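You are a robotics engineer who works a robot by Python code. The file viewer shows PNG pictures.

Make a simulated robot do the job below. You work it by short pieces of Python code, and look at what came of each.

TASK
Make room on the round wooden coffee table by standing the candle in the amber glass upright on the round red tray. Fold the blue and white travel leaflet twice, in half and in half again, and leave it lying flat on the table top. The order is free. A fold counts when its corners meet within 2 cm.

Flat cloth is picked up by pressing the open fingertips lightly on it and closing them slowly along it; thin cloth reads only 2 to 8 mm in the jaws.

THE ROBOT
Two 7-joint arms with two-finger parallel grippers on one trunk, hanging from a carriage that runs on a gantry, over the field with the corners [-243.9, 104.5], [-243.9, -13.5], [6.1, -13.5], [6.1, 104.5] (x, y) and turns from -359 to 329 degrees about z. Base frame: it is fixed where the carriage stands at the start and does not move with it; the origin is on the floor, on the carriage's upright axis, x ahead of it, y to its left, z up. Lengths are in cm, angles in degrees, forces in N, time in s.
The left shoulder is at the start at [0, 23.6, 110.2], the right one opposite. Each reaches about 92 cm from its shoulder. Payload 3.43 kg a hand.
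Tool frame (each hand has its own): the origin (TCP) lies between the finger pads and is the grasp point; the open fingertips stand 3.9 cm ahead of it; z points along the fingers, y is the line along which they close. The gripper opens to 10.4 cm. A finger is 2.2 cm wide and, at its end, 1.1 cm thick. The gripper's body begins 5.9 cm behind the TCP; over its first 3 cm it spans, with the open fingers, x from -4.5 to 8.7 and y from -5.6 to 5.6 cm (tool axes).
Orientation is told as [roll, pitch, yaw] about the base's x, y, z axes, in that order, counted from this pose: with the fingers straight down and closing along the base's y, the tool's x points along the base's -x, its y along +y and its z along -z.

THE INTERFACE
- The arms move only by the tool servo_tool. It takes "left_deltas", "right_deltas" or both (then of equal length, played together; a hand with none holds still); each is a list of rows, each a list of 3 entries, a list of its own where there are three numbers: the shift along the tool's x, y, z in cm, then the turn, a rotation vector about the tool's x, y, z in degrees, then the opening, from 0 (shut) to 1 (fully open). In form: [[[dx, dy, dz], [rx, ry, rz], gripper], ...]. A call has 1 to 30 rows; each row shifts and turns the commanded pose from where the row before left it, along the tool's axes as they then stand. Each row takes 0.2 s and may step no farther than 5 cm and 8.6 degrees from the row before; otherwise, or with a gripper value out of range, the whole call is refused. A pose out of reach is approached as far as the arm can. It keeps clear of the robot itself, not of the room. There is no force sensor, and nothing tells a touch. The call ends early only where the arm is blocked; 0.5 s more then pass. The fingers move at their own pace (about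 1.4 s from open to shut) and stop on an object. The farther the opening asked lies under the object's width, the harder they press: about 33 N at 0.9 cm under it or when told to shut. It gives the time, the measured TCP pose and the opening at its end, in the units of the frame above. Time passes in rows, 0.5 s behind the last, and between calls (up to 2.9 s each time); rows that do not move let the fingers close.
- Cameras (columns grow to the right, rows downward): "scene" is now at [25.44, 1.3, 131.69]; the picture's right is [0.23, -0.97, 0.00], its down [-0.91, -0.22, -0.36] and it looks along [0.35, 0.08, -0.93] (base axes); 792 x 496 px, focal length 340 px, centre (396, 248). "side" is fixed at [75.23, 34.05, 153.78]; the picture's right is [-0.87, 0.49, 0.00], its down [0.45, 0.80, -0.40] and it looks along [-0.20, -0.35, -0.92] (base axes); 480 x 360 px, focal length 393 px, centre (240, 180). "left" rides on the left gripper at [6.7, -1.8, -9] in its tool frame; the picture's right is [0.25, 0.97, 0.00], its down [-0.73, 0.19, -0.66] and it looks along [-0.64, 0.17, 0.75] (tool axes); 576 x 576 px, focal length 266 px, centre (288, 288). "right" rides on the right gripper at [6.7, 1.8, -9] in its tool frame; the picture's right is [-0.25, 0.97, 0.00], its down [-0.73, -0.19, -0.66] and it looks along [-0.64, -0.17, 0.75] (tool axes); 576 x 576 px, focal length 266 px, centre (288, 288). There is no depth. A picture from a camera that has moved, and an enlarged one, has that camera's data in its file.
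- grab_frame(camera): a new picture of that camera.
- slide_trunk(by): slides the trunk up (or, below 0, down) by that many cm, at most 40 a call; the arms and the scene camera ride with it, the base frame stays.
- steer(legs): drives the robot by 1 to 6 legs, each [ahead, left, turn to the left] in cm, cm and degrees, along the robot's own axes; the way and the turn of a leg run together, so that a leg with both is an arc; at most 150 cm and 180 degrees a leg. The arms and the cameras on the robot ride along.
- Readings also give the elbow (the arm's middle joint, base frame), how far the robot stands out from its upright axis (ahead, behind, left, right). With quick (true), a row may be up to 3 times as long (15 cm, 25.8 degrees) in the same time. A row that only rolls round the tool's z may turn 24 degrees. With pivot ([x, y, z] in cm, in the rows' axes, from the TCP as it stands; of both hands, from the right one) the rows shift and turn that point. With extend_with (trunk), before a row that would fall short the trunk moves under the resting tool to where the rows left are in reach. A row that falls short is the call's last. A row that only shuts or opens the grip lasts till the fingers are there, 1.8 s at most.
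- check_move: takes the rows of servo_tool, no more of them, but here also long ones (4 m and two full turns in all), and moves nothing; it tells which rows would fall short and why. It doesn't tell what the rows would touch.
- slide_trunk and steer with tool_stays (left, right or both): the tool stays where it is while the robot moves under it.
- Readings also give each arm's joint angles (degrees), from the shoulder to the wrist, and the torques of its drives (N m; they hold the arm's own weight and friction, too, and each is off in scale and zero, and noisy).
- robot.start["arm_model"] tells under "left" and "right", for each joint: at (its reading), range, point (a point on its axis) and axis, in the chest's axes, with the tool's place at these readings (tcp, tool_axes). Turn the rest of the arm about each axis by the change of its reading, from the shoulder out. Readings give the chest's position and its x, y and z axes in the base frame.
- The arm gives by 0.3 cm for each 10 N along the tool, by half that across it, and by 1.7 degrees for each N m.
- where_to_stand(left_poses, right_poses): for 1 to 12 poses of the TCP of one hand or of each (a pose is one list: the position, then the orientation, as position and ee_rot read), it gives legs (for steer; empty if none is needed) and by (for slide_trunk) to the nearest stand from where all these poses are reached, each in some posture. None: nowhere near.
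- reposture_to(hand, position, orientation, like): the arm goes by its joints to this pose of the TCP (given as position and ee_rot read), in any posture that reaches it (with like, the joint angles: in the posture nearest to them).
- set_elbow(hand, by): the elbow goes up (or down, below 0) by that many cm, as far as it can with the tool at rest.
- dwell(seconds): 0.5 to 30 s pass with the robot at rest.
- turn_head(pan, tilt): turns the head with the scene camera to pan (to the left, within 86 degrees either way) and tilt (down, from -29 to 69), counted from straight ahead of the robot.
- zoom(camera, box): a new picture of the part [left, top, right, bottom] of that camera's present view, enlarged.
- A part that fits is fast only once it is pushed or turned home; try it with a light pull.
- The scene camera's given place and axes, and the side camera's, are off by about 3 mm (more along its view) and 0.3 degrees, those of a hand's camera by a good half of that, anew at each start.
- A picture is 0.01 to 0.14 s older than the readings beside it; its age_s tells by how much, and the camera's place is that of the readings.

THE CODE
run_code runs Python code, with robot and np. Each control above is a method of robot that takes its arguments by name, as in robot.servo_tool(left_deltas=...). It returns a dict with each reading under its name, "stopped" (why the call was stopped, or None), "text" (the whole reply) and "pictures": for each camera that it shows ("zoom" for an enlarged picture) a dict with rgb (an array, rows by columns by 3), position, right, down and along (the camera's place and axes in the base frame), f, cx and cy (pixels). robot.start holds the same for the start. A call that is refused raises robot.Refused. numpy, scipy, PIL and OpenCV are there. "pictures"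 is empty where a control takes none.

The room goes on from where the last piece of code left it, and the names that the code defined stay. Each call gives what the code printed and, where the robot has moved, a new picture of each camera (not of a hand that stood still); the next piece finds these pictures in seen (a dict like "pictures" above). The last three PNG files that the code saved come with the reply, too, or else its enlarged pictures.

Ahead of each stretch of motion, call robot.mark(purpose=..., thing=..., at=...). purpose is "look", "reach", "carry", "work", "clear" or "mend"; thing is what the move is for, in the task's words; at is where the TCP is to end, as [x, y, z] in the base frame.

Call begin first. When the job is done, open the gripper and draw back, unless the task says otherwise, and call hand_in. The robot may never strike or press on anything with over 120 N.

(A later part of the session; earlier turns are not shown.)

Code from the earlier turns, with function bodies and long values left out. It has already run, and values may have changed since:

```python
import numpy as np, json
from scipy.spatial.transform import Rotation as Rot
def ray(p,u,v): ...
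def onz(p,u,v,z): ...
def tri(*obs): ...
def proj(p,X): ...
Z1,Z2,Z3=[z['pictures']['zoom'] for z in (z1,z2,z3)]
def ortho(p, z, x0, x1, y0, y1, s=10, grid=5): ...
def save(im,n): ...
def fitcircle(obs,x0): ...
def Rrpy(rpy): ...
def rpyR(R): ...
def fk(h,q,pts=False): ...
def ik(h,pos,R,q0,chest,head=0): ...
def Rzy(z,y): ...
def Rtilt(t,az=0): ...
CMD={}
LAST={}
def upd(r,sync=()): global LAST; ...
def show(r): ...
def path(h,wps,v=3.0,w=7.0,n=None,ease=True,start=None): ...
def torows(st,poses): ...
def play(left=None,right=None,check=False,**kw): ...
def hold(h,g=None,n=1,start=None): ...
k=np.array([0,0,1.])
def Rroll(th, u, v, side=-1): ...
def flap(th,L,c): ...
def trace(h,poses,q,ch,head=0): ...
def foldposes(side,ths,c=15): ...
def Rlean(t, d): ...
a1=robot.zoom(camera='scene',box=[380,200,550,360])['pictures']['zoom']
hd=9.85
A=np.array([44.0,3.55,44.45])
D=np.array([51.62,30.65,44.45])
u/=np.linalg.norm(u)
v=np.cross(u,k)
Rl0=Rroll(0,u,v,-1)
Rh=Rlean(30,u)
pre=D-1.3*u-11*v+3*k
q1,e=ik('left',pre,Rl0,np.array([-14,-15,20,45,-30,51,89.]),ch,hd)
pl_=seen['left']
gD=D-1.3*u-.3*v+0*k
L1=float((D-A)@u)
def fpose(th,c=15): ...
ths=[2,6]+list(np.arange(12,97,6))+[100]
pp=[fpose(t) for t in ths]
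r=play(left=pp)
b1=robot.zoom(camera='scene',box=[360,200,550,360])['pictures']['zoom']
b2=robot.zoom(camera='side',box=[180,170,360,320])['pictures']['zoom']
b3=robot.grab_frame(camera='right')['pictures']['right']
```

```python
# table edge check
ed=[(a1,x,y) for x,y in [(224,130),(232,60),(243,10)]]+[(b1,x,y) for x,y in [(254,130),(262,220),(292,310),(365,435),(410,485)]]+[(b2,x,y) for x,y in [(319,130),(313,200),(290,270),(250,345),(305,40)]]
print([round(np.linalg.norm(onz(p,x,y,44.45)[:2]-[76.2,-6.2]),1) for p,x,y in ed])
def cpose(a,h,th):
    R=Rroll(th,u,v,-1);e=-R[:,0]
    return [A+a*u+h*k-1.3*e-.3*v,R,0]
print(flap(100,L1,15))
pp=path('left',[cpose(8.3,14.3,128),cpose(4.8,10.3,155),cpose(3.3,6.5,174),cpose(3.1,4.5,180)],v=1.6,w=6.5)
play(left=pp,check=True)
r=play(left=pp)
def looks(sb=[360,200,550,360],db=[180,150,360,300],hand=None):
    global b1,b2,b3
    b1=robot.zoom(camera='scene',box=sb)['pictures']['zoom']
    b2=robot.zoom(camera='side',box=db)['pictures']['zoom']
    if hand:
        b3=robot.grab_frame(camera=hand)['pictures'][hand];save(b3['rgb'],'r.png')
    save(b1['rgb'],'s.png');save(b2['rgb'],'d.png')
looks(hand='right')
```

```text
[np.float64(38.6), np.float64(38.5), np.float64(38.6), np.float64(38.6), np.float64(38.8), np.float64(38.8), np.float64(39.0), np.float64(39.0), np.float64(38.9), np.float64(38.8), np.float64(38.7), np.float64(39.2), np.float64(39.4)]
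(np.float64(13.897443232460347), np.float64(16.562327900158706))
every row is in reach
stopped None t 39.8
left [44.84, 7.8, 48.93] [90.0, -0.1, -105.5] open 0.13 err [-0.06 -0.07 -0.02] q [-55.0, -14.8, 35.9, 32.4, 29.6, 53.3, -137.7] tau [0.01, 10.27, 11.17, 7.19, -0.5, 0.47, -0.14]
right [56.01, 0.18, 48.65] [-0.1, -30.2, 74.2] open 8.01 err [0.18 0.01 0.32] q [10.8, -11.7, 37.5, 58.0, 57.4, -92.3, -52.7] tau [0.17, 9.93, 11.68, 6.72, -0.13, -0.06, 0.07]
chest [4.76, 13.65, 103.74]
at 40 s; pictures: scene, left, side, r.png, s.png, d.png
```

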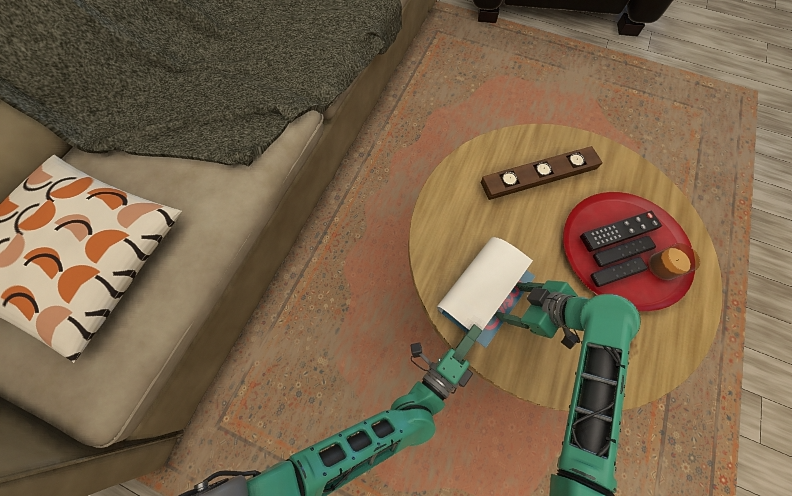

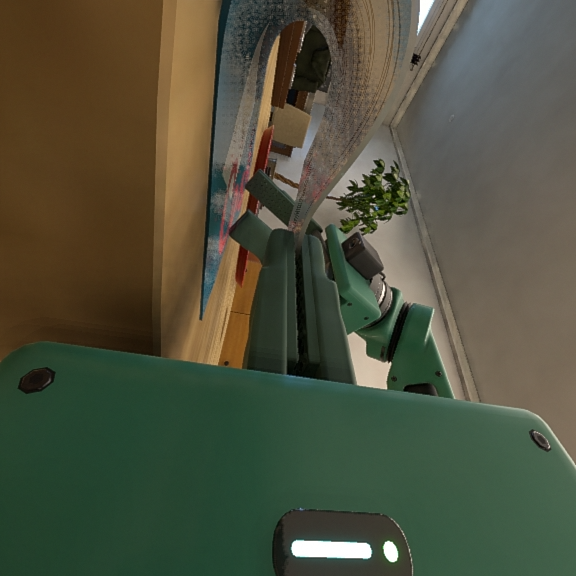

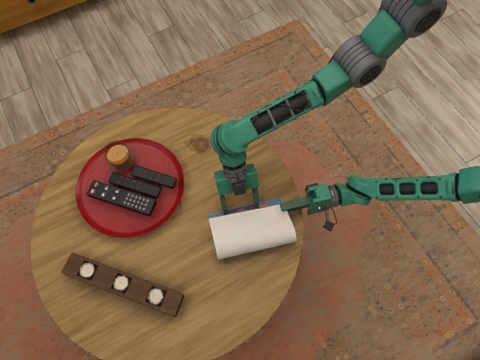

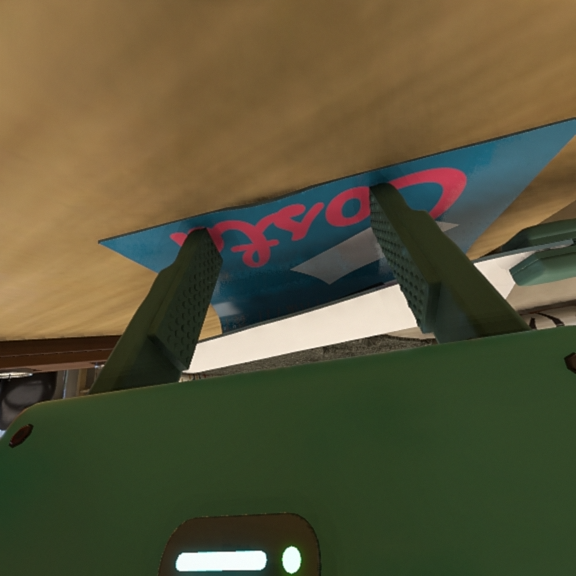

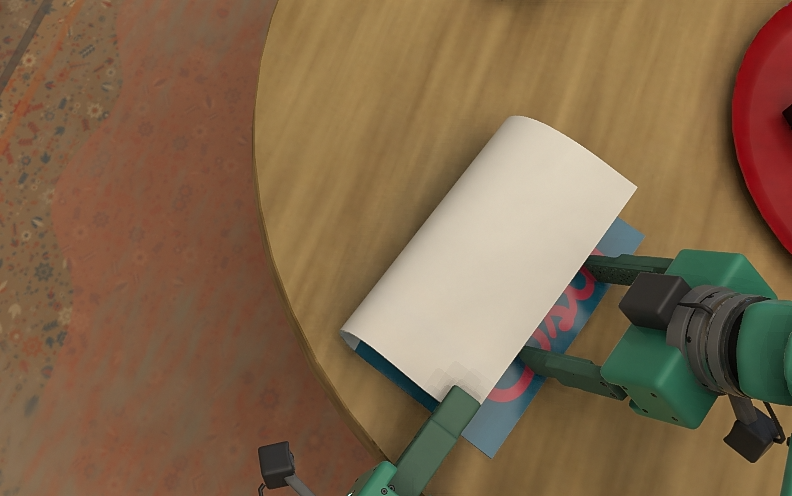

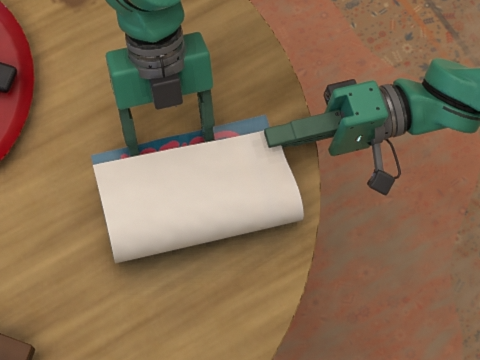

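```python
def loc(X,O=None,uu=None,vv=None):
    O=A if O is None else O;uu=u if uu is None else uu;vv=v if vv is None else vv
    d=np.array(X)-O;return np.array([d@uu,d@vv,d[2]]).round(2)
c,e=tri((b1,637,187),(b2,93,166));print('C',loc(c),e)
c,e=tri((b1,644,237),(b2,91,156),(b3,98,241));print('B',loc(c),e)
c,e=tri((b1,493,459),(b2,266,116),(seen['left'],201,320));print('A',loc(c),e)
for x,y in [(418,20),(400,90),(370,140),(330,190)]:
    o,d=ray(seen['left'],x,y);t=-((o-A)@v)/(d@v);print(loc(o+t*d))
for x,y in [(160,350),(160,200),(170,50)]:
    print('edge',loc(onz(seen['left'],x+5,y,44.45)))
```

```text
C [ 3.16 22.28  5.45] [0.15, 0.15]
B [-0.04 22.19  0.03] [0.25, 0.24, 0.22]
A [ 0.01 -0.    0.66] [0.24, 0.5, 0.32]
[12.51 -0.    5.58]
[11.11 -0.    5.89]
[ 9.7  -0.    5.63]
[ 7.85 -0.    4.95]
edge [ 0.94 -3.04  0.  ]
edge [ 7.17 -2.36  0.  ]
edge [10.43 -1.34  0.  ]
at 40 s; pictures: none, as the robot has not moved
```

```python
ZT=44.85   # paper top as the hands read it
Rv=Rlean(0,u)
def tip(a,b,h,R=None,O=None,uu=None,vv=None):
    R=Rv if R is None else R;O=A if O is None else O;uu=u if uu is None else uu;vv=v if vv is None else vv
    p=O+a*uu+b*vv;p=np.array([p[0],p[1],ZT+h]);return p-3.9*R[:,2]
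robot.mark(purpose='work',thing='travel leaflet',at=[float(x) for x in tip(13,11,0)])
p0=CMD['right'][0].copy()
pr_=path('right',[(p0+1.2*k-.8*u,Rh,.77),(tip(-2.2,12,5,Rlean(25,u)),Rlean(25,u),.8),(tip(1,11.5,9,Rlean(14,u)),Rlean(14,u),.95),(tip(8,11,9,Rv),Rv,1),(tip(10,11,7,Rv),Rv,1)],v=2.3)
pl2=hold('left',n=4)+path('left',[cpose(.4,3.1,180)],v=.7)
play(left=pl2,right=pr_,check=True)
r=play(left=pl2,right=pr_)
looks()
```

```text
every row is in reach
stopped None t 42.8
left [44.07, 5.11, 47.29] [89.9, -0.2, -105.5] open 0.13 err [-0.1  -0.16 -0.26] q [-59.0, -6.9, 30.5, 26.9, 30.7, 58.3, -139.3] tau [0.95, 11.27, 11.09, 7.26, -0.68, 0.48, -0.11]
right [57.24, 10.42, 55.6] [0.1, -0.1, 74.3] open 10.29 err [-0.06  0.22 -0.15] q [-12.2, 0.9, 44.8, 47.4, 37.5, -113.8, -14.7] tau [0.39, 16.42, 17.44, 9.57, 0.09, -0.03, 0.14]
chest [4.73, 13.68, 103.74]
at 43 s; pictures: scene, right, left, side, s.png, d.png
```

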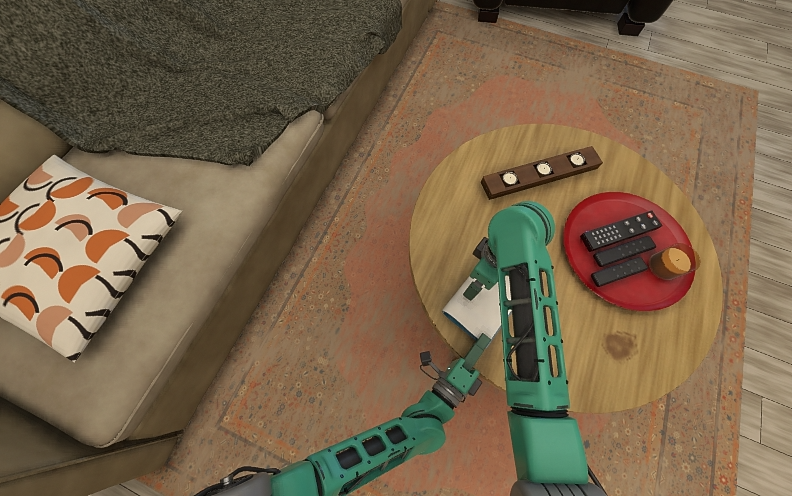

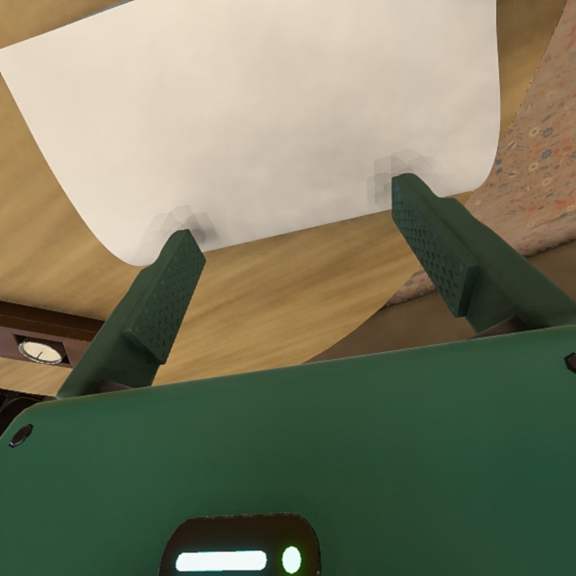

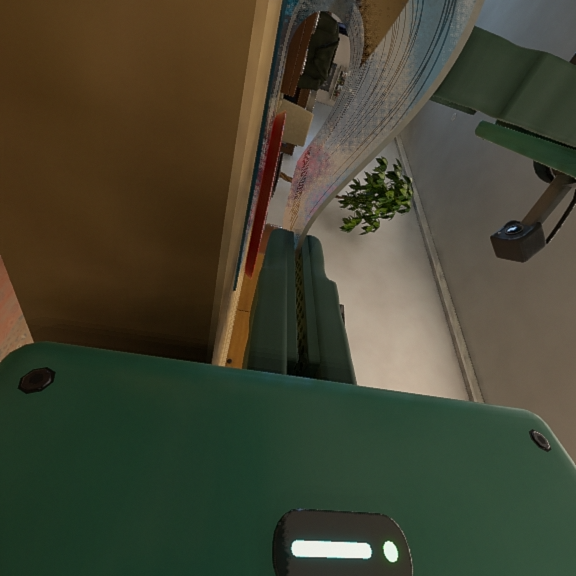

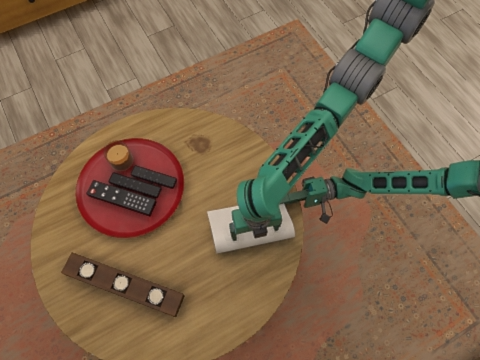

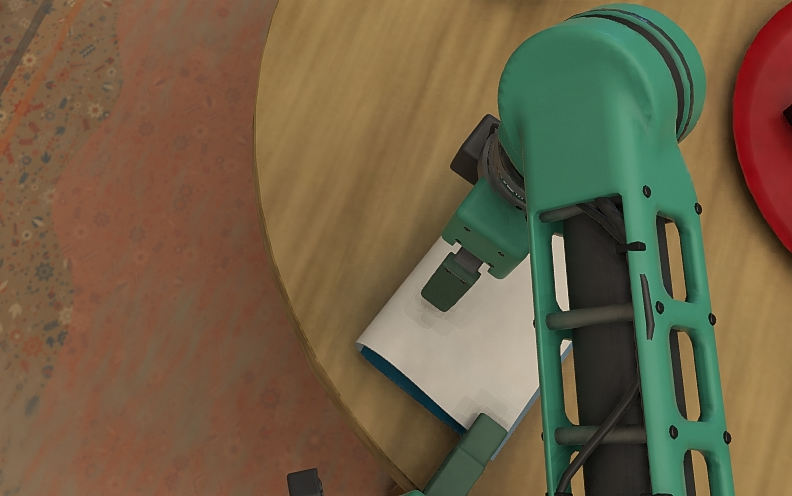

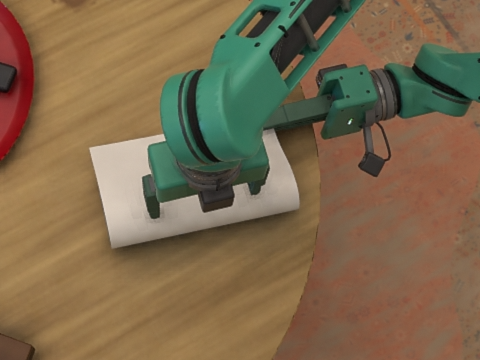

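```python
print('A',loc(onz(b1,490,463,44.5)),loc(tri((b1,490,463),(seen['left'],235,289))[0]))
c,e=tri((b2,89,147),(seen['right'],-2,49));print('C',loc(c),e)
for x,y in [(480,10),(430,100),(380,160),(330,205)]:
    o,d=ray(seen['left'],x,y);t=-((o-A)@v)/(d@v);print(loc(o+t*d))
print('loop',[loc(onz(b2,x,y,47)) for x,y in [(113,248),(298,209)]],loc(onz(b1,357,344,47)))
c1=robot.zoom(camera='scene',box=[455,315,515,365])
c2=robot.zoom(camera='right',box=[0,0,250,250])
c3=robot.zoom(camera='left',box=[180,180,380,380])
```

```text
A [-0.26 -0.26  0.05] [-0.12 -0.41  0.87]
C [-0.06 22.25  3.36] [0.26, 0.26]
[10.43 -0.    5.61]
[ 8.48 -0.    5.49]
[ 6.59 -0.    4.85]
[ 4.67 -0.    3.78]
loop [array([12.47, 22.05,  2.55]), array([13.13,  0.2 ,  2.55])] [12.49  0.06  2.55]
at 43 s; pictures: 064_zoom.png, 065_zoom.png, 066_zoom.png
```

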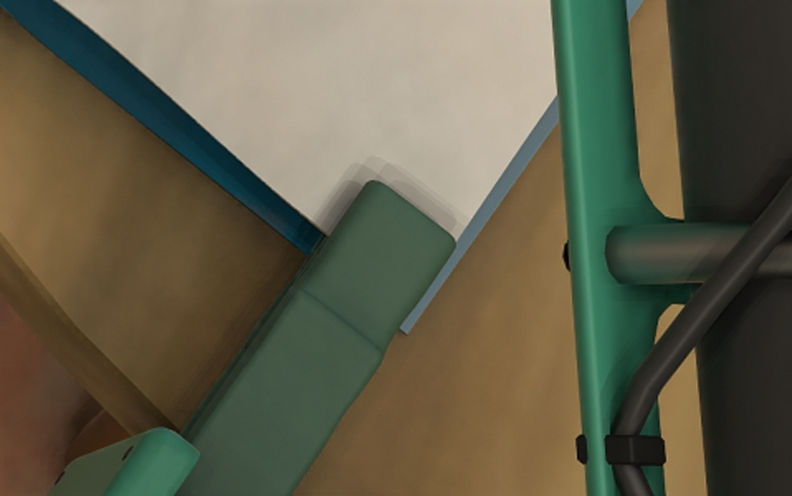

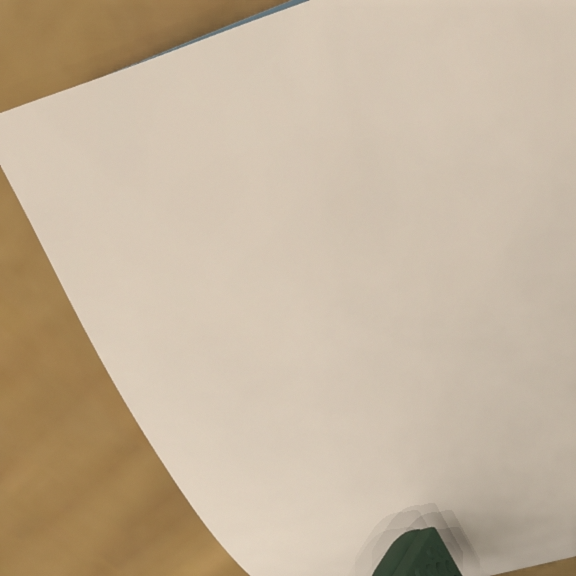

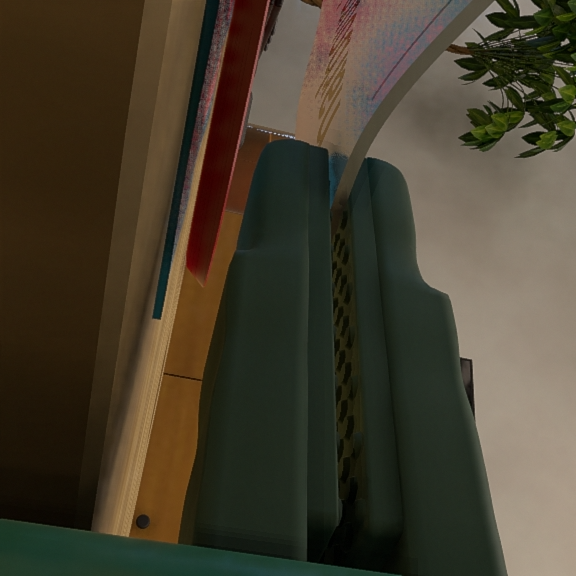

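```python
pp=path('right',[(tip(10.3,11,4.2),Rv,1),(tip(11.2,11,2.2),Rv,1),(tip(12.4,11,1.0),Rv,1),(tip(12.9,11,.3),Rv,1)],v=.9)
pp+=path('right',[(tip(12.9,11,-.45),Rv,1)],v=.3,ease=False,start=pp[-1])
r=play(right=pp)
looks(hand='left')
```

```text
stopped None t 45.9
left [44.07, 5.1, 47.39] [89.8, -0.1, -105.3] open 0.13 err [-0.1  -0.17 -0.16] q [-58.8, -6.7, 30.3, 26.7, 30.7, 58.4, -139.3] tau [-1.9, 12.3, 11.61, 7.94, -1.1, 0.18, -0.15]
right [58.12, 13.04, 48.86] [-0.1, 0.1, 74.4] open 10.2 err [0.04 0.05 0.56] q [-14.7, 11.9, 32.8, 37.9, 30.5, -99.5, -19.2] tau [-0.43, 13.65, 11.8, 5.85, 0.29, 1.28, 0.16]
chest [4.74, 13.63, 103.76]
at 46 s; pictures: scene, right, side, r.png, s.png, d.png
```

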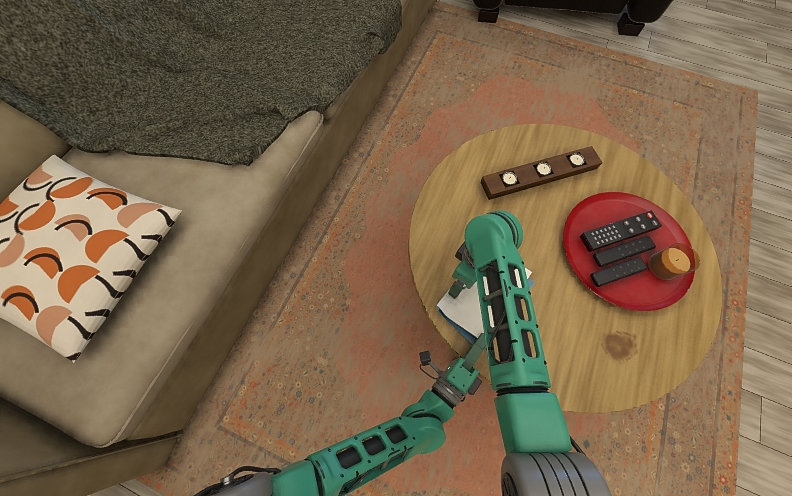

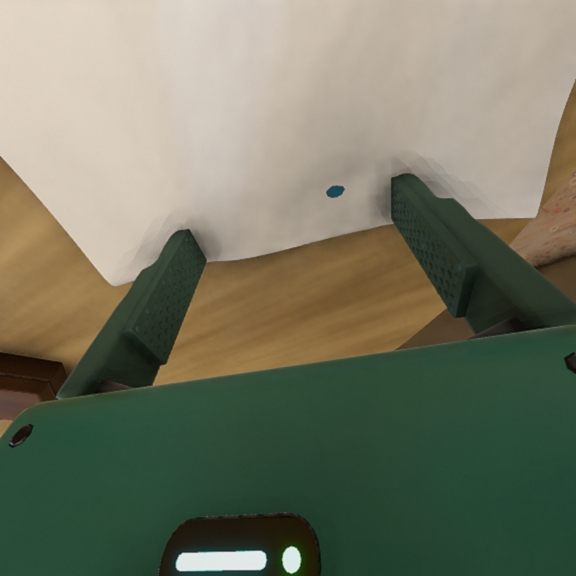

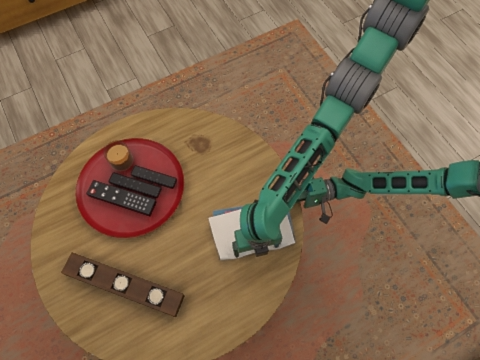

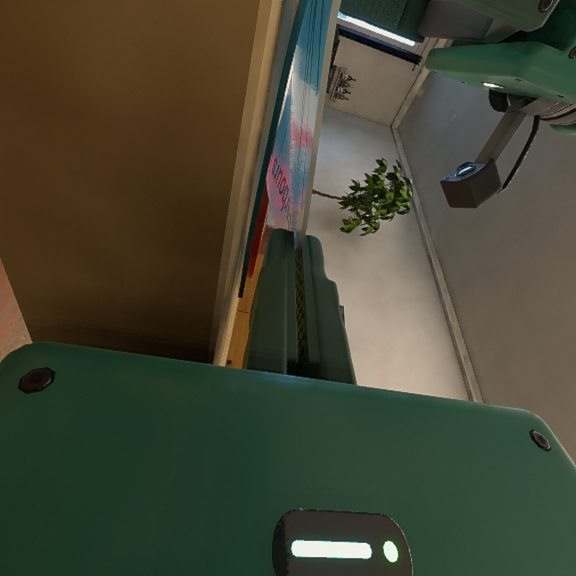

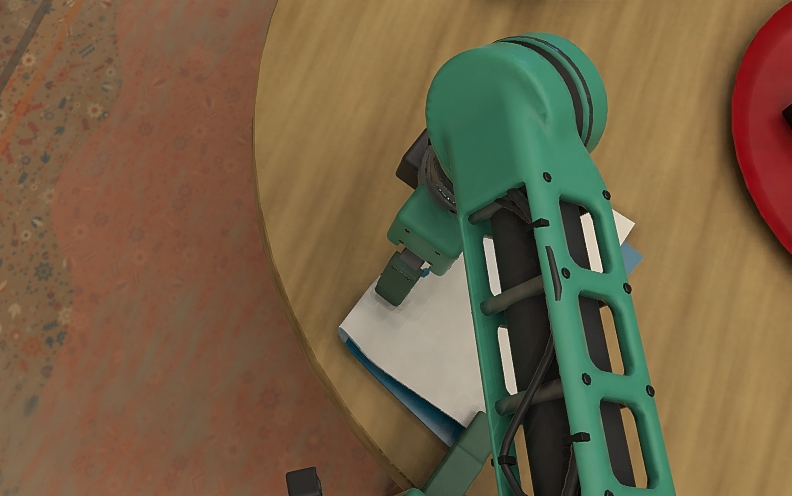

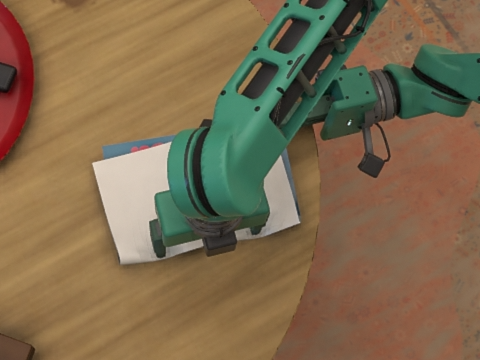

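```python
c,e=tri((b1,635,223),(b2,92,162));print('C',loc(c),e)
c,e=tri((b1,643,258),(b2,102,145));print('B',loc(c),e)
c,e=tri((b1,339,327),(b2,300,223),(seen['right'],536,217));print('M1',loc(c),e)
c,e=tri((b2,120,264),(seen['right'],113,286));print('M2',loc(c),e)
print('A',loc(onz(b3,241,296,45.0)))
for x,y in [(230,260),(290,248),(350,233),(390,224),(335,191)]: print(loc(onz(seen['right'],x,y,45.1)))
c1=robot.zoom(camera='scene',box=[430,280,500,350])
c2=robot.zoom(camera='right',box=[90,0,576,400])
c3=robot.zoom(camera='left',box=[150,0,450,300])
```

```text
C [ 1.06 22.28  0.45] [0.07, 0.07]
B [-1.08 20.63 -0.46] [0.05, 0.05]
M1 [14.44  0.24  2.62] [0.23, 0.4, 0.27]
M2 [14.   21.86  1.62] [0.3, 0.3]
A [ 247.27 -263.91    0.55]
[14.38 14.97  0.65]
[14.46 11.3   0.65]
[14.35  7.85  0.65]
[14.34  5.71  0.65]
[11.82  8.33  0.65]
at 46 s; pictures: 072_zoom.png, 073_zoom.png, 074_zoom.png
```

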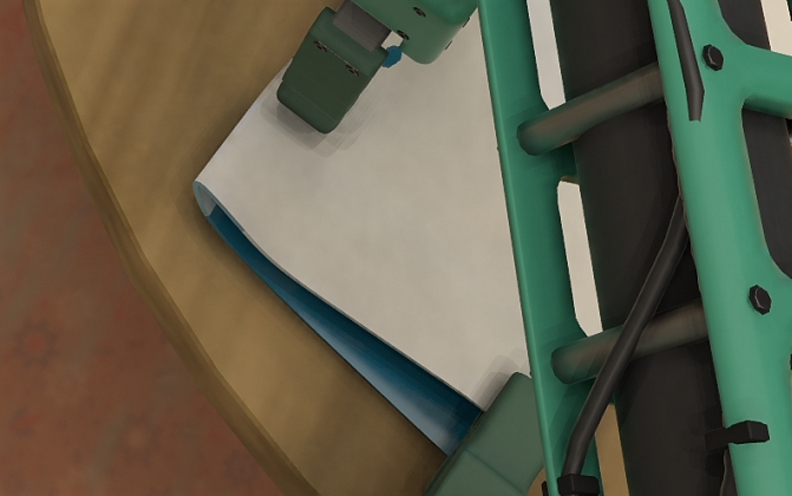

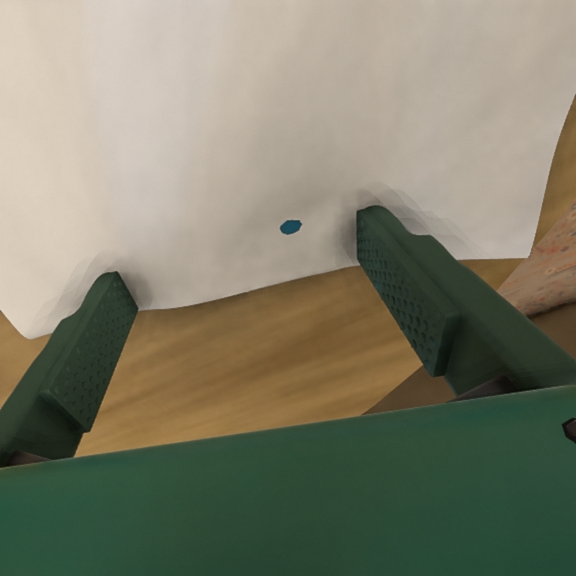

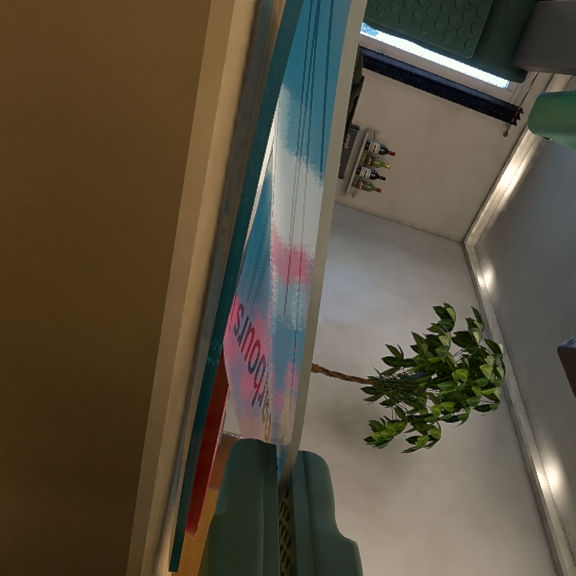

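```python
robot.mark(purpose='mend',thing='travel leaflet',at=[float(x) for x in tip(12,11,6)])
pp=path('right',[(tip(12.7,11,.8),Rv,1),(tip(11.8,11,2.5),Rv,1),(tip(11.8,11,6),Rv,1)],v=1.2)
r=play(right=pp)
looks(hand='left')
```

```text
stopped None t 47.9
left [44.08, 5.22, 47.41] [90.0, -0.2, -105.4] open 0.13 err [-0.09 -0.05 -0.14] q [-58.9, -7.0, 30.5, 26.9, 30.6, 58.2, -139.3] tau [0.65, 12.08, 10.48, 7.0, -0.54, 0.56, -0.07]
right [57.77, 11.85, 54.84] [-0.1, -0.2, 74.3] open 10.29 err [-0.01 -0.08  0.09] q [-13.7, 4.4, 42.7, 44.0, 36.0, -110.7, -14.8] tau [0.61, 17.1, 17.53, 9.4, 0.17, -0.21, 0.22]
chest [4.73, 13.67, 103.74]
at 48 s; pictures: scene, right, side, r.png, s.png, d.png
```

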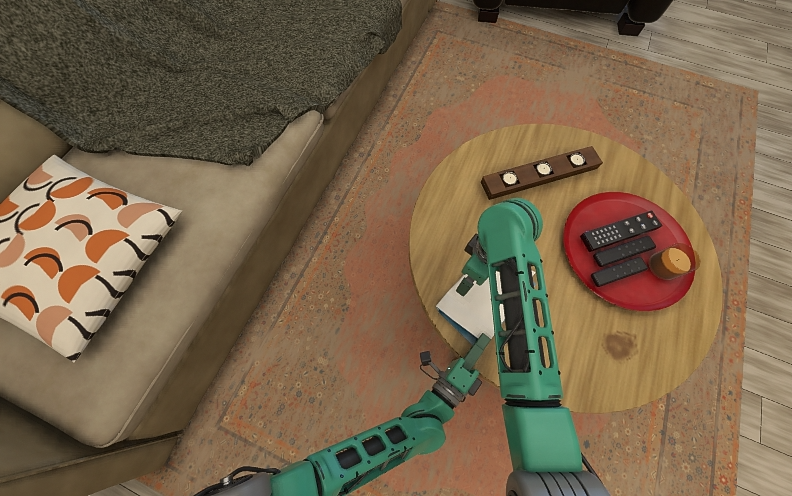

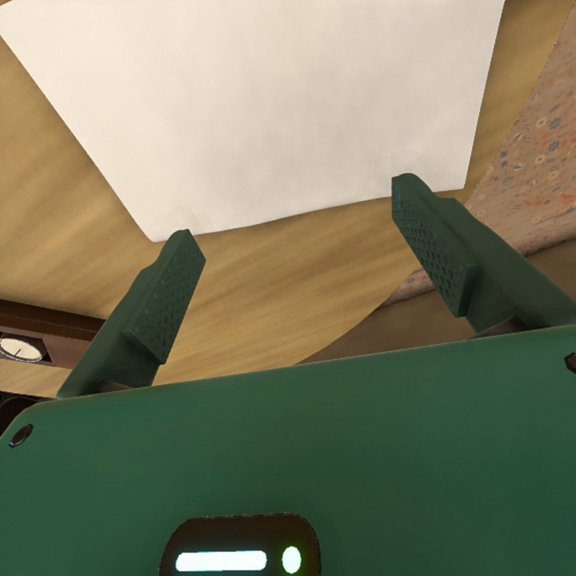

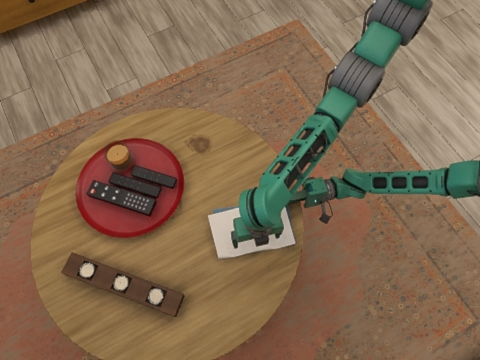

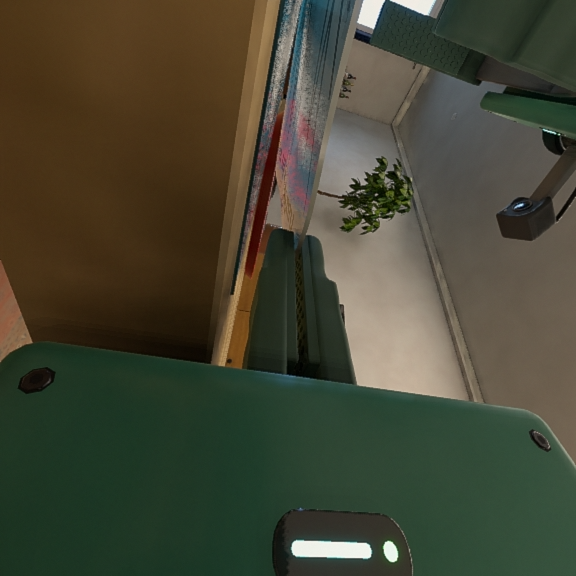

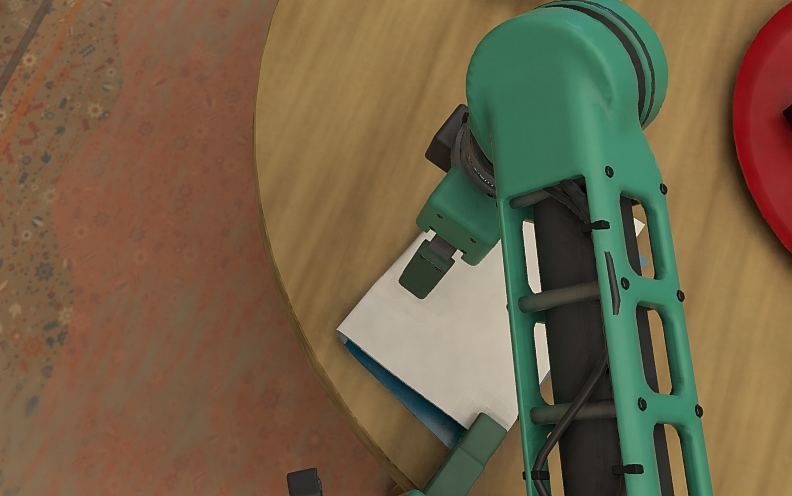

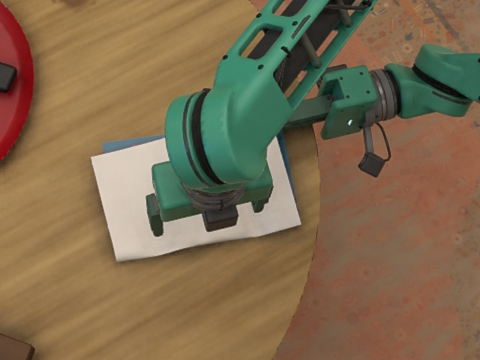

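```python
pr=seen['right']
c,e=tri((b1,644,224),(b2,90,157),(pr,-2,6));print('C',loc(c),e)
c,e=tri((b1,646,261),(b2,102,143));print('B',loc(c),e,loc(onz(b2,102,143,44.6)))
c,e=tri((b1,336,329),(b2,301,224),(pr,466,188));print('M1',loc(c),e)
c,e=tri((b2,116,261),(pr,154,241));print('M2',loc(c),e)
print('bottom near edge',[loc(onz(b1,x,y,44.6)) for x,y in [(345,346),(400,398),(452,449)]],[loc(onz(b2,x,y,44.6)) for x,y in [(279,131),(289,170)]])
print('blue edge',[loc(onz(b2,x,y,44.6)) for x,y in [(102,143),(163,135)]])
c1=robot.zoom(camera='scene',box=[425,270,515,360])
c2=robot.zoom(camera='side',box=[200,190,300,270])
c3=robot.zoom(camera='left',box=[150,0,450,300])
```

```text
C [ 0.28 22.37  0.72] [0.24, 0.24, 0.45]
B [-1.35 20.57 -0.56] [0.04, 0.04] [-1.06 20.57  0.15]
M1 [14.47  0.01  1.92] [0.15, 0.38, 0.39]
M2 [13.4  22.23  0.79] [0.28, 0.28]
bottom near edge [array([13.13, -0.08,  0.15]), array([ 7.59, -0.62,  0.15]), array([ 2.46, -1.22,  0.15])] [array([ 2.6 , -0.88,  0.15]), array([ 7.69, -0.64,  0.15])]
blue edge [array([-1.06, 20.57,  0.15]), array([-0.29, 13.08,  0.15])]
at 48 s; pictures: 080_zoom.png, 081_zoom.png, 082_zoom.png
```

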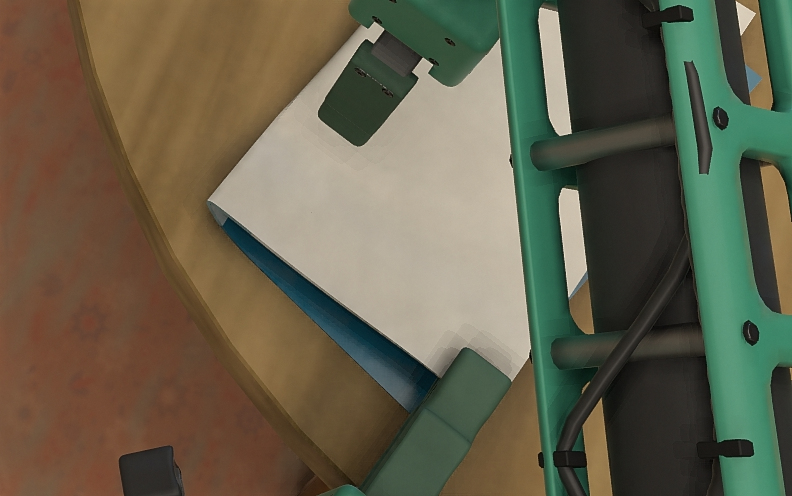

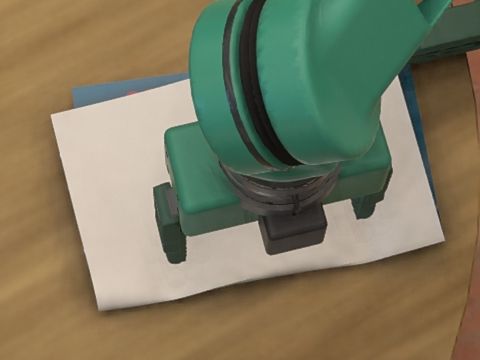

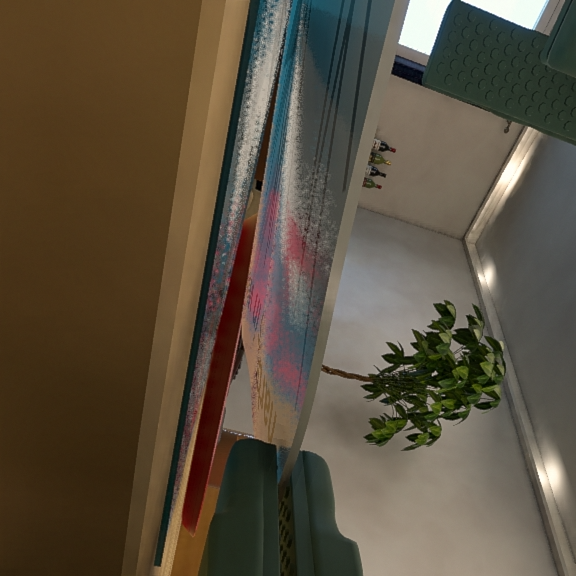

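```python
print([loc(onz(pr,x,y,45.2)) for x,y in [(154,241),(205,233),(240,227),(270,220),(340,205),(390,197),(466,188)]])
robot.mark(purpose='mend',thing='travel leaflet',at=[float(x) for x in tip(12.3,13.7,0)])
pp=path('right',[(tip(12.8,13.75,2.5),Rv,1),(tip(12.8,13.75,.5),Rv,1)],v=1.3)
pp+=path('right',[(tip(12.8,13.75,-.3),Rv,1)],v=.3,ease=False,start=pp[-1])
def turn(st,piv,deg,n,shift=np.zeros(3)):
    o=[]
    for t in np.arange(1,n+1)/n:
        Q=Rot.from_euler('z',deg*t,degrees=True).as_matrix();o.append([piv+Q@(st[0]-piv)+shift*t,Q@st[1],st[2]])
    return o
piv=A+14*u+8.5*v
lp=hold('left',n=len(pp))+turn(CMD['left'],piv,-6.5,7)
pp+=turn(pp[-1],piv,-6.5,7)
r=play(left=lp,right=pp)
looks()
```

```text
[array([13.24, 22.48,  0.75]), array([13.61, 18.19,  0.75]), array([13.81, 15.34,  0.75]), array([13.83, 12.93,  0.75]), array([13.99,  7.64,  0.75]), array([14.29,  4.12,  0.75]), array([14.97, -1.01,  0.75])]
stopped None t 52.0
left [43.29, 6.72, 47.32] [90.2, 0.0, -112.0] open 0.13 err [ 0.11  0.06 -0.23] q [-54.7, -14.0, 32.6, 32.5, 20.3, 51.6, -129.2] tau [-1.84, 9.97, 10.83, 7.85, -1.09, 0.49, -0.04]
right [60.64, 11.75, 49.07] [-0.1, 0.1, 68.1] open 10.24 err [0.26 0.12 0.62] q [-12.4, 17.3, 30.2, 33.4, 29.6, -97.1, -16.3] tau [0.3, 14.88, 12.66, 6.34, 0.18, 0.6, 0.39]
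chest [4.81, 13.83, 103.57]
at 52 s; pictures: scene, right, left, side, s.png, d.png
```

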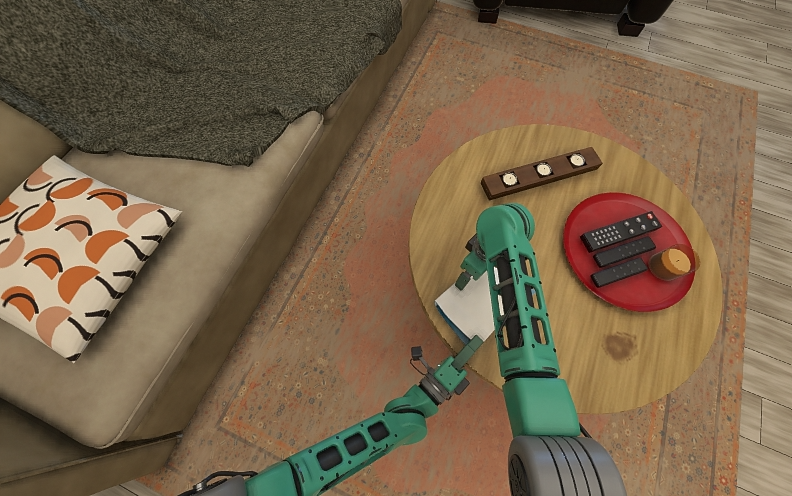

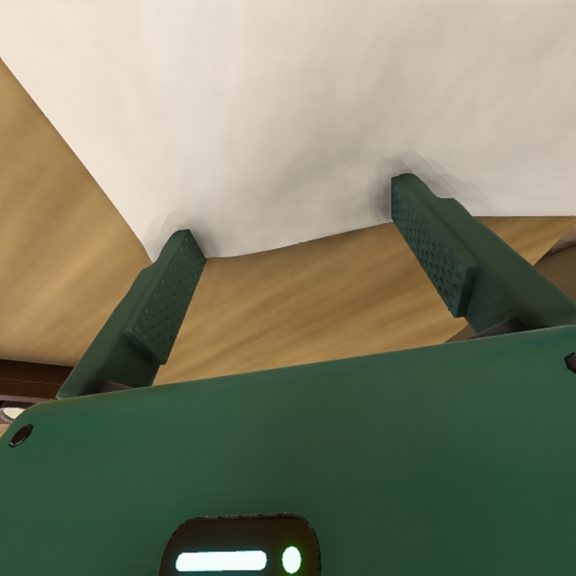

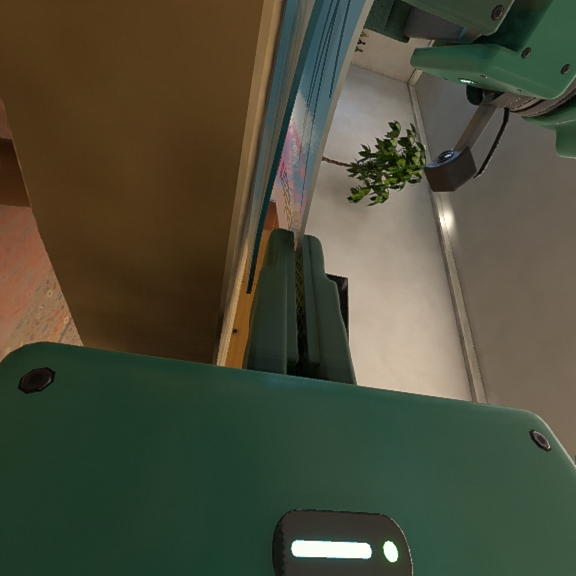

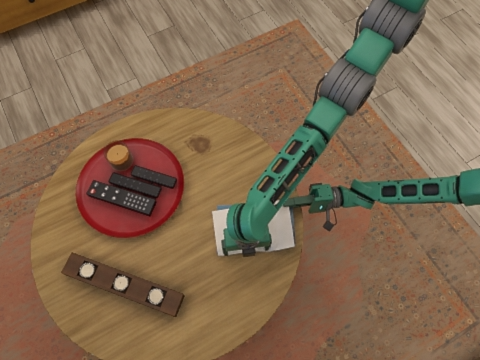

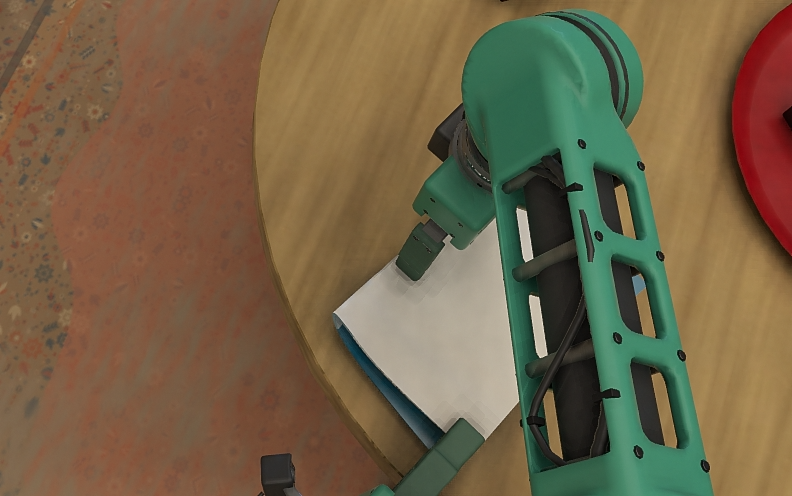

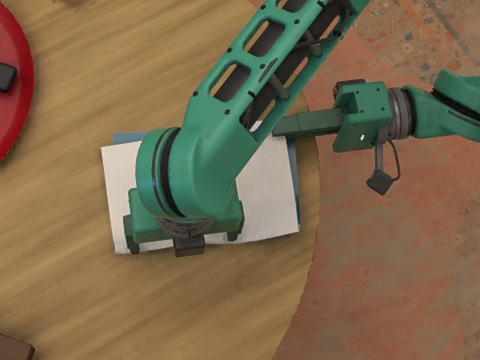

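```python
print('B',loc(onz(b2,113,132,44.6)),'C',loc(onz(b2,101,146,45.0)),'edge',[loc(onz(b2,x,y,45.3)) for x,y in [(294,140),(300,220)]])
def rotz(d): return Rot.from_euler('z',d,degrees=True).as_matrix()
A_0,u_0,v_0=A.copy(),u.copy(),v.copy()
A1=A+2.35*u-2.74*v;u1=rotz(-12.3)@u;v1=np.cross(u1,k)
ax=rotz(-9.4)@v;cp=A+13.95*u+8.5*v+.6*k
def hinge(st,cp,ax,deg,pull=0):
    Q=Rot.from_rotvec(ax*np.radians(deg)).as_matrix();return [cp+Q@(st[0]-cp),Q@st[1],st[2]]
Rh1=Rlean(30,u1);Rv1=Rlean(0,u1)
robot.mark(purpose='mend',thing='travel leaflet',at=[float(x) for x in tip(1.9,12.3,0,Rh1,A1,u1,v1)])
p0=CMD['right'][0].copy()
pr_=path('right',[(p0+2.5*k,None,None),(tip(7,13,6.5,Rlean(8,u1),A1,u1,v1),Rlean(8,u1),.9),(tip(-1,13,6,Rlean(25,u1),A1,u1,v1),Rlean(25,u1),.8),(tip(-3.5,12.5,3,Rh1,A1,u1,v1),Rh1,.77)],v=2.5)
st=list(CMD['left'])
# the jaws turn a little more than the hinge so that the sloping flap lies straight in them
lp=hold('left',n=8)
for d in [2,6,12,18,24,30,36,42,48,54,59,62]:
    q=hinge(st,cp,ax,-d);q[1]=Rot.from_rotvec(ax*np.radians(-d/62*4)).as_matrix()@q[1];lp.append(q)
play(left=lp,right=pr_,check=True)
r=play(left=lp,right=pr_)
looks()
```

```text
B [-2.14 18.95  0.15] C [-0.57 20.77  0.55] edge [array([ 4.38, -2.18,  0.85]), array([14.06,  0.02,  0.85])]
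every row is in reach
stopped None t 56.6
left [46.74, 14.73, 57.13] [83.2, -65.9, -107.5] open 0.13 err [-0.23 -0.03 -0.29] q [-37.3, -35.8, 41.7, 63.5, 6.9, 21.0, -40.6] tau [0.29, 7.03, 11.41, 9.33, -0.06, 0.89, 0.02]
right [50.32, -3.98, 51.23] [0.0, -29.8, 61.8] open 8.08 err [-0.16  0.15  0.  ] q [16.3, -29.0, 41.3, 76.1, 56.1, -93.2, -43.9] tau [-0.12, 8.16, 14.17, 9.97, 0.64, 0.3, 0.19]
chest [4.72, 13.76, 103.89]
at 57 s; pictures: scene, right, left, side, s.png, d.png
```

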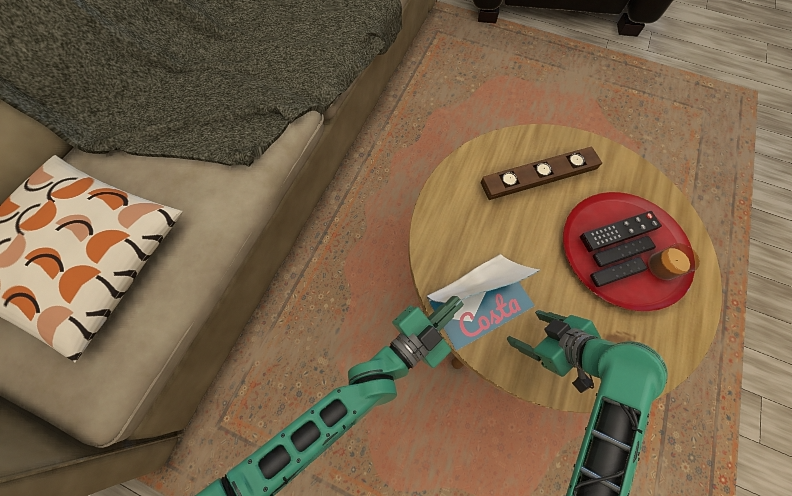

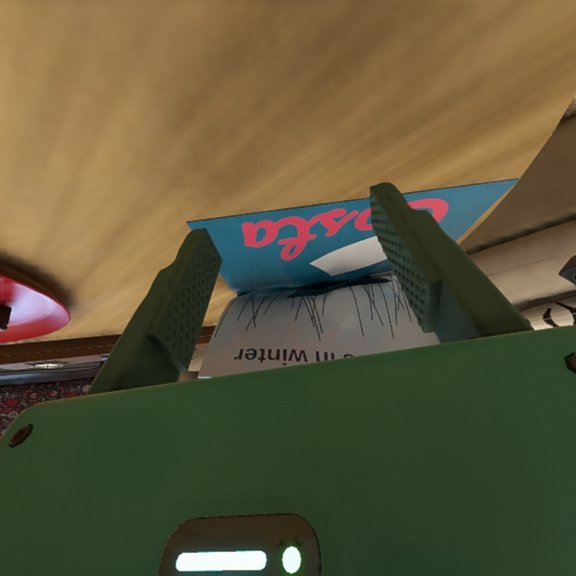

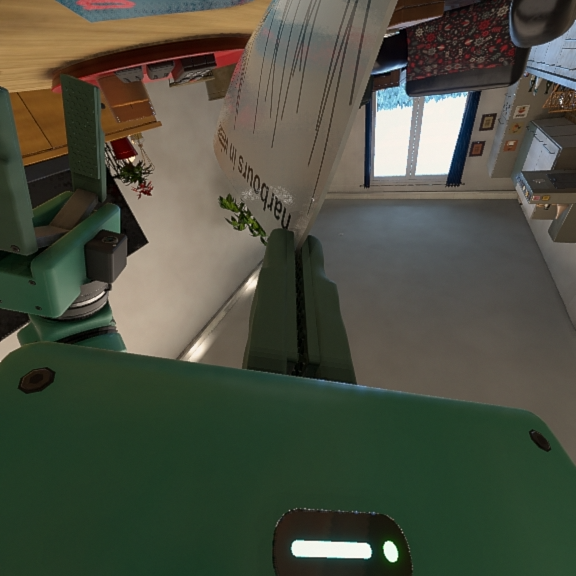

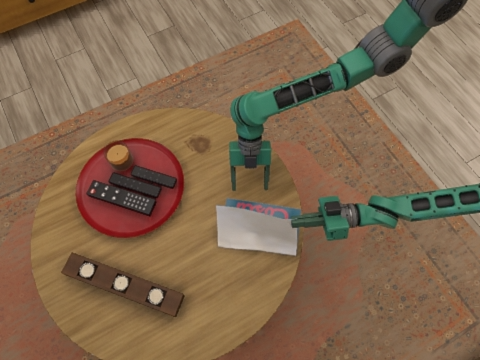

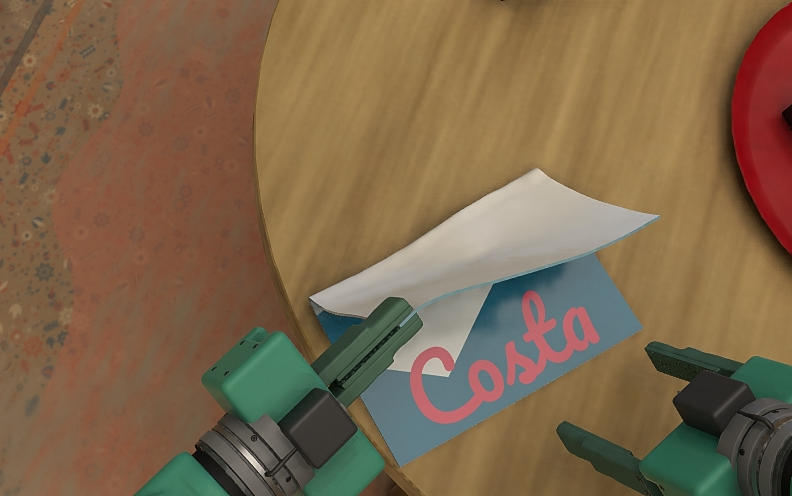

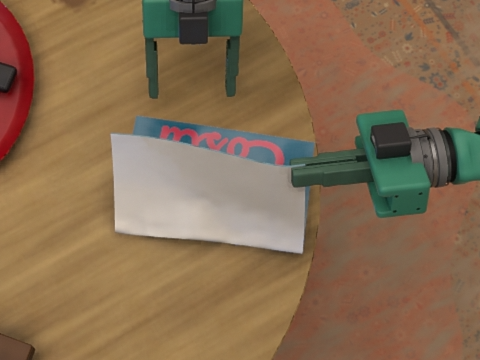

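```python
pr=seen['right']
Bn,e=tri((b1,643,329),(b2,136,117),(pr,186,221));print('B',Bn,e)
An,e=tri((b1,399,466),(b2,314,143),(pr,521,179));print('A',An,e)
Cn,e=tri((b1,661,216),(b2,111,134));print('C',Cn,e)
m1,e=tri((b1,309,297),(b2,303,253));print('M1',m1,e)
m2,e=tri((b1,539,168),(b2,115,232));print('M2',m2,e)
TC=np.array([76.1,-6.2]);print([round(np.linalg.norm(x[:2]-TC)-38.8,1) for x in (An,Bn,m1,m2)],np.linalg.norm(An-Bn))
v1=Bn-An;v1[2]=0;v1/=np.linalg.norm(v1);u1=np.cross(k,v1);print(np.degrees(np.arctan2(v1[1],v1[0])))
A1=np.array([An[0],An[1],44.45])
for n,x in (('C',Cn),('M1',m1),('M2',m2),('tcp',LAST['left_position'])): print(n,loc(x,A1,u1,v1))
c1=robot.zoom(camera='right',box=[170,170,440,400])
```

```text
B [58.08 -4.19 44.56] [0.31, 0.26, 0.11]
A [40.73  9.61 44.97] [0.16, 0.37, 0.37]
C [63.1  -0.63 53.57] [0.18, 0.18]
M1 [49.71 20.34 45.41] [0.22, 0.22]
M2 [67.39  7.13 44.47] [0.31, 0.31]
[np.float64(-0.1), np.float64(-20.7), np.float64(-1.4), np.float64(-22.9)] 22.17274453016586
-38.49835526962808
C [ 5.91 23.88  9.12]
M1 [13.99  0.35  0.96]
M2 [14.65 22.41  0.02]
tcp [ 7.75  1.52 12.68]
at 57 s; pictures: 092_zoom.png
```

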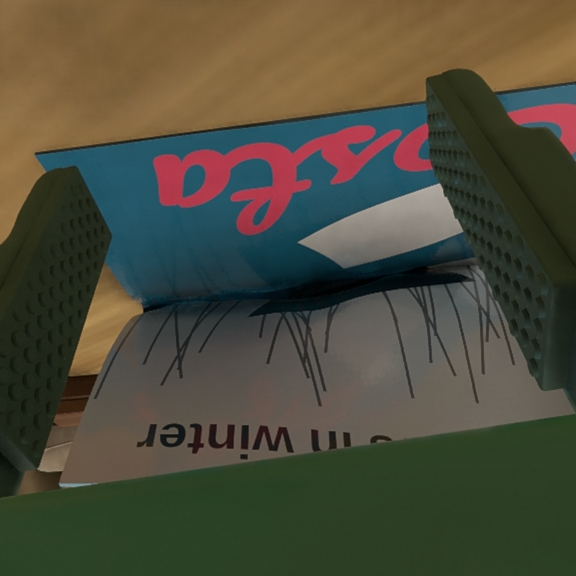

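```python
Rh1=Rlean(30,u1);Rv1=Rlean(0,u1)
def T1(a,b,h,R): return tip(a,b,h,R,A1,u1,v1)
def cpose1(a,h,th,b=0,pitch=0):
    R=Rot.from_rotvec(u1*np.radians(pitch)).as_matrix()@Rroll(th,u1,v1,-1);e=-R[:,0]
    return [A1+a*u1+b*v1+h*k-1.3*e-.3*R[:,2],R,0]
robot.mark(purpose='mend',thing='travel leaflet',at=[float(x) for x in cpose1(27,4.5,15)[0]])
pr_=path('right',[(T1(1.3,13,2.2,Rh1),Rh1,None),(T1(2.1,13,1,Rh1),Rh1,None)],v=2,w=6)
pr_+=path('right',[(T1(2.1,13,0,Rh1),Rh1,None)],v=.35,ease=False,start=pr_[-1])
st=CMD['left'];cur=st[1]
w1=cpose1(14,13.8,85,b=.7);w1[1]=rotz(6)@w1[1]
lp=hold('left',n=len(pr_))+path('left',[w1,cpose1(21,11.3,52),cpose1(25.3,7.3,28),cpose1(26.9,4.6,14)],v=1.8,w=7)
print(len(lp))
play(left=lp,right=pr_,check=True)
print(trace('left',lp[8::3]+[lp[-1]],np.array(LAST['left_joint angles']),np.array(LAST['chest position']),hd).round(1))
```

```text
26
every row is in reach
[[-36.8 -35.7  41.5  63.8   4.6  20.8 -38.5   0. ]
 [-28.3 -39.   51.6  54.1 -31.9  27.    5.7   0. ]
 [-17.7 -36.3  57.3  42.3 -57.6  41.8  38.9   0. ]
 [ -9.7 -29.   57.8  31.9 -71.4  53.2  62.    0. ]
 [ -4.5 -16.8  51.7  21.5 -76.9  62.2  78.2   0. ]
 [ -1.5  -0.6  38.1  12.1 -77.7  68.8  90.8   0. ]
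 [ -0.8   6.4  31.1   9.3 -77.6  71.2  94.4   0. ]]
at 57 s; pictures: scene, side
```

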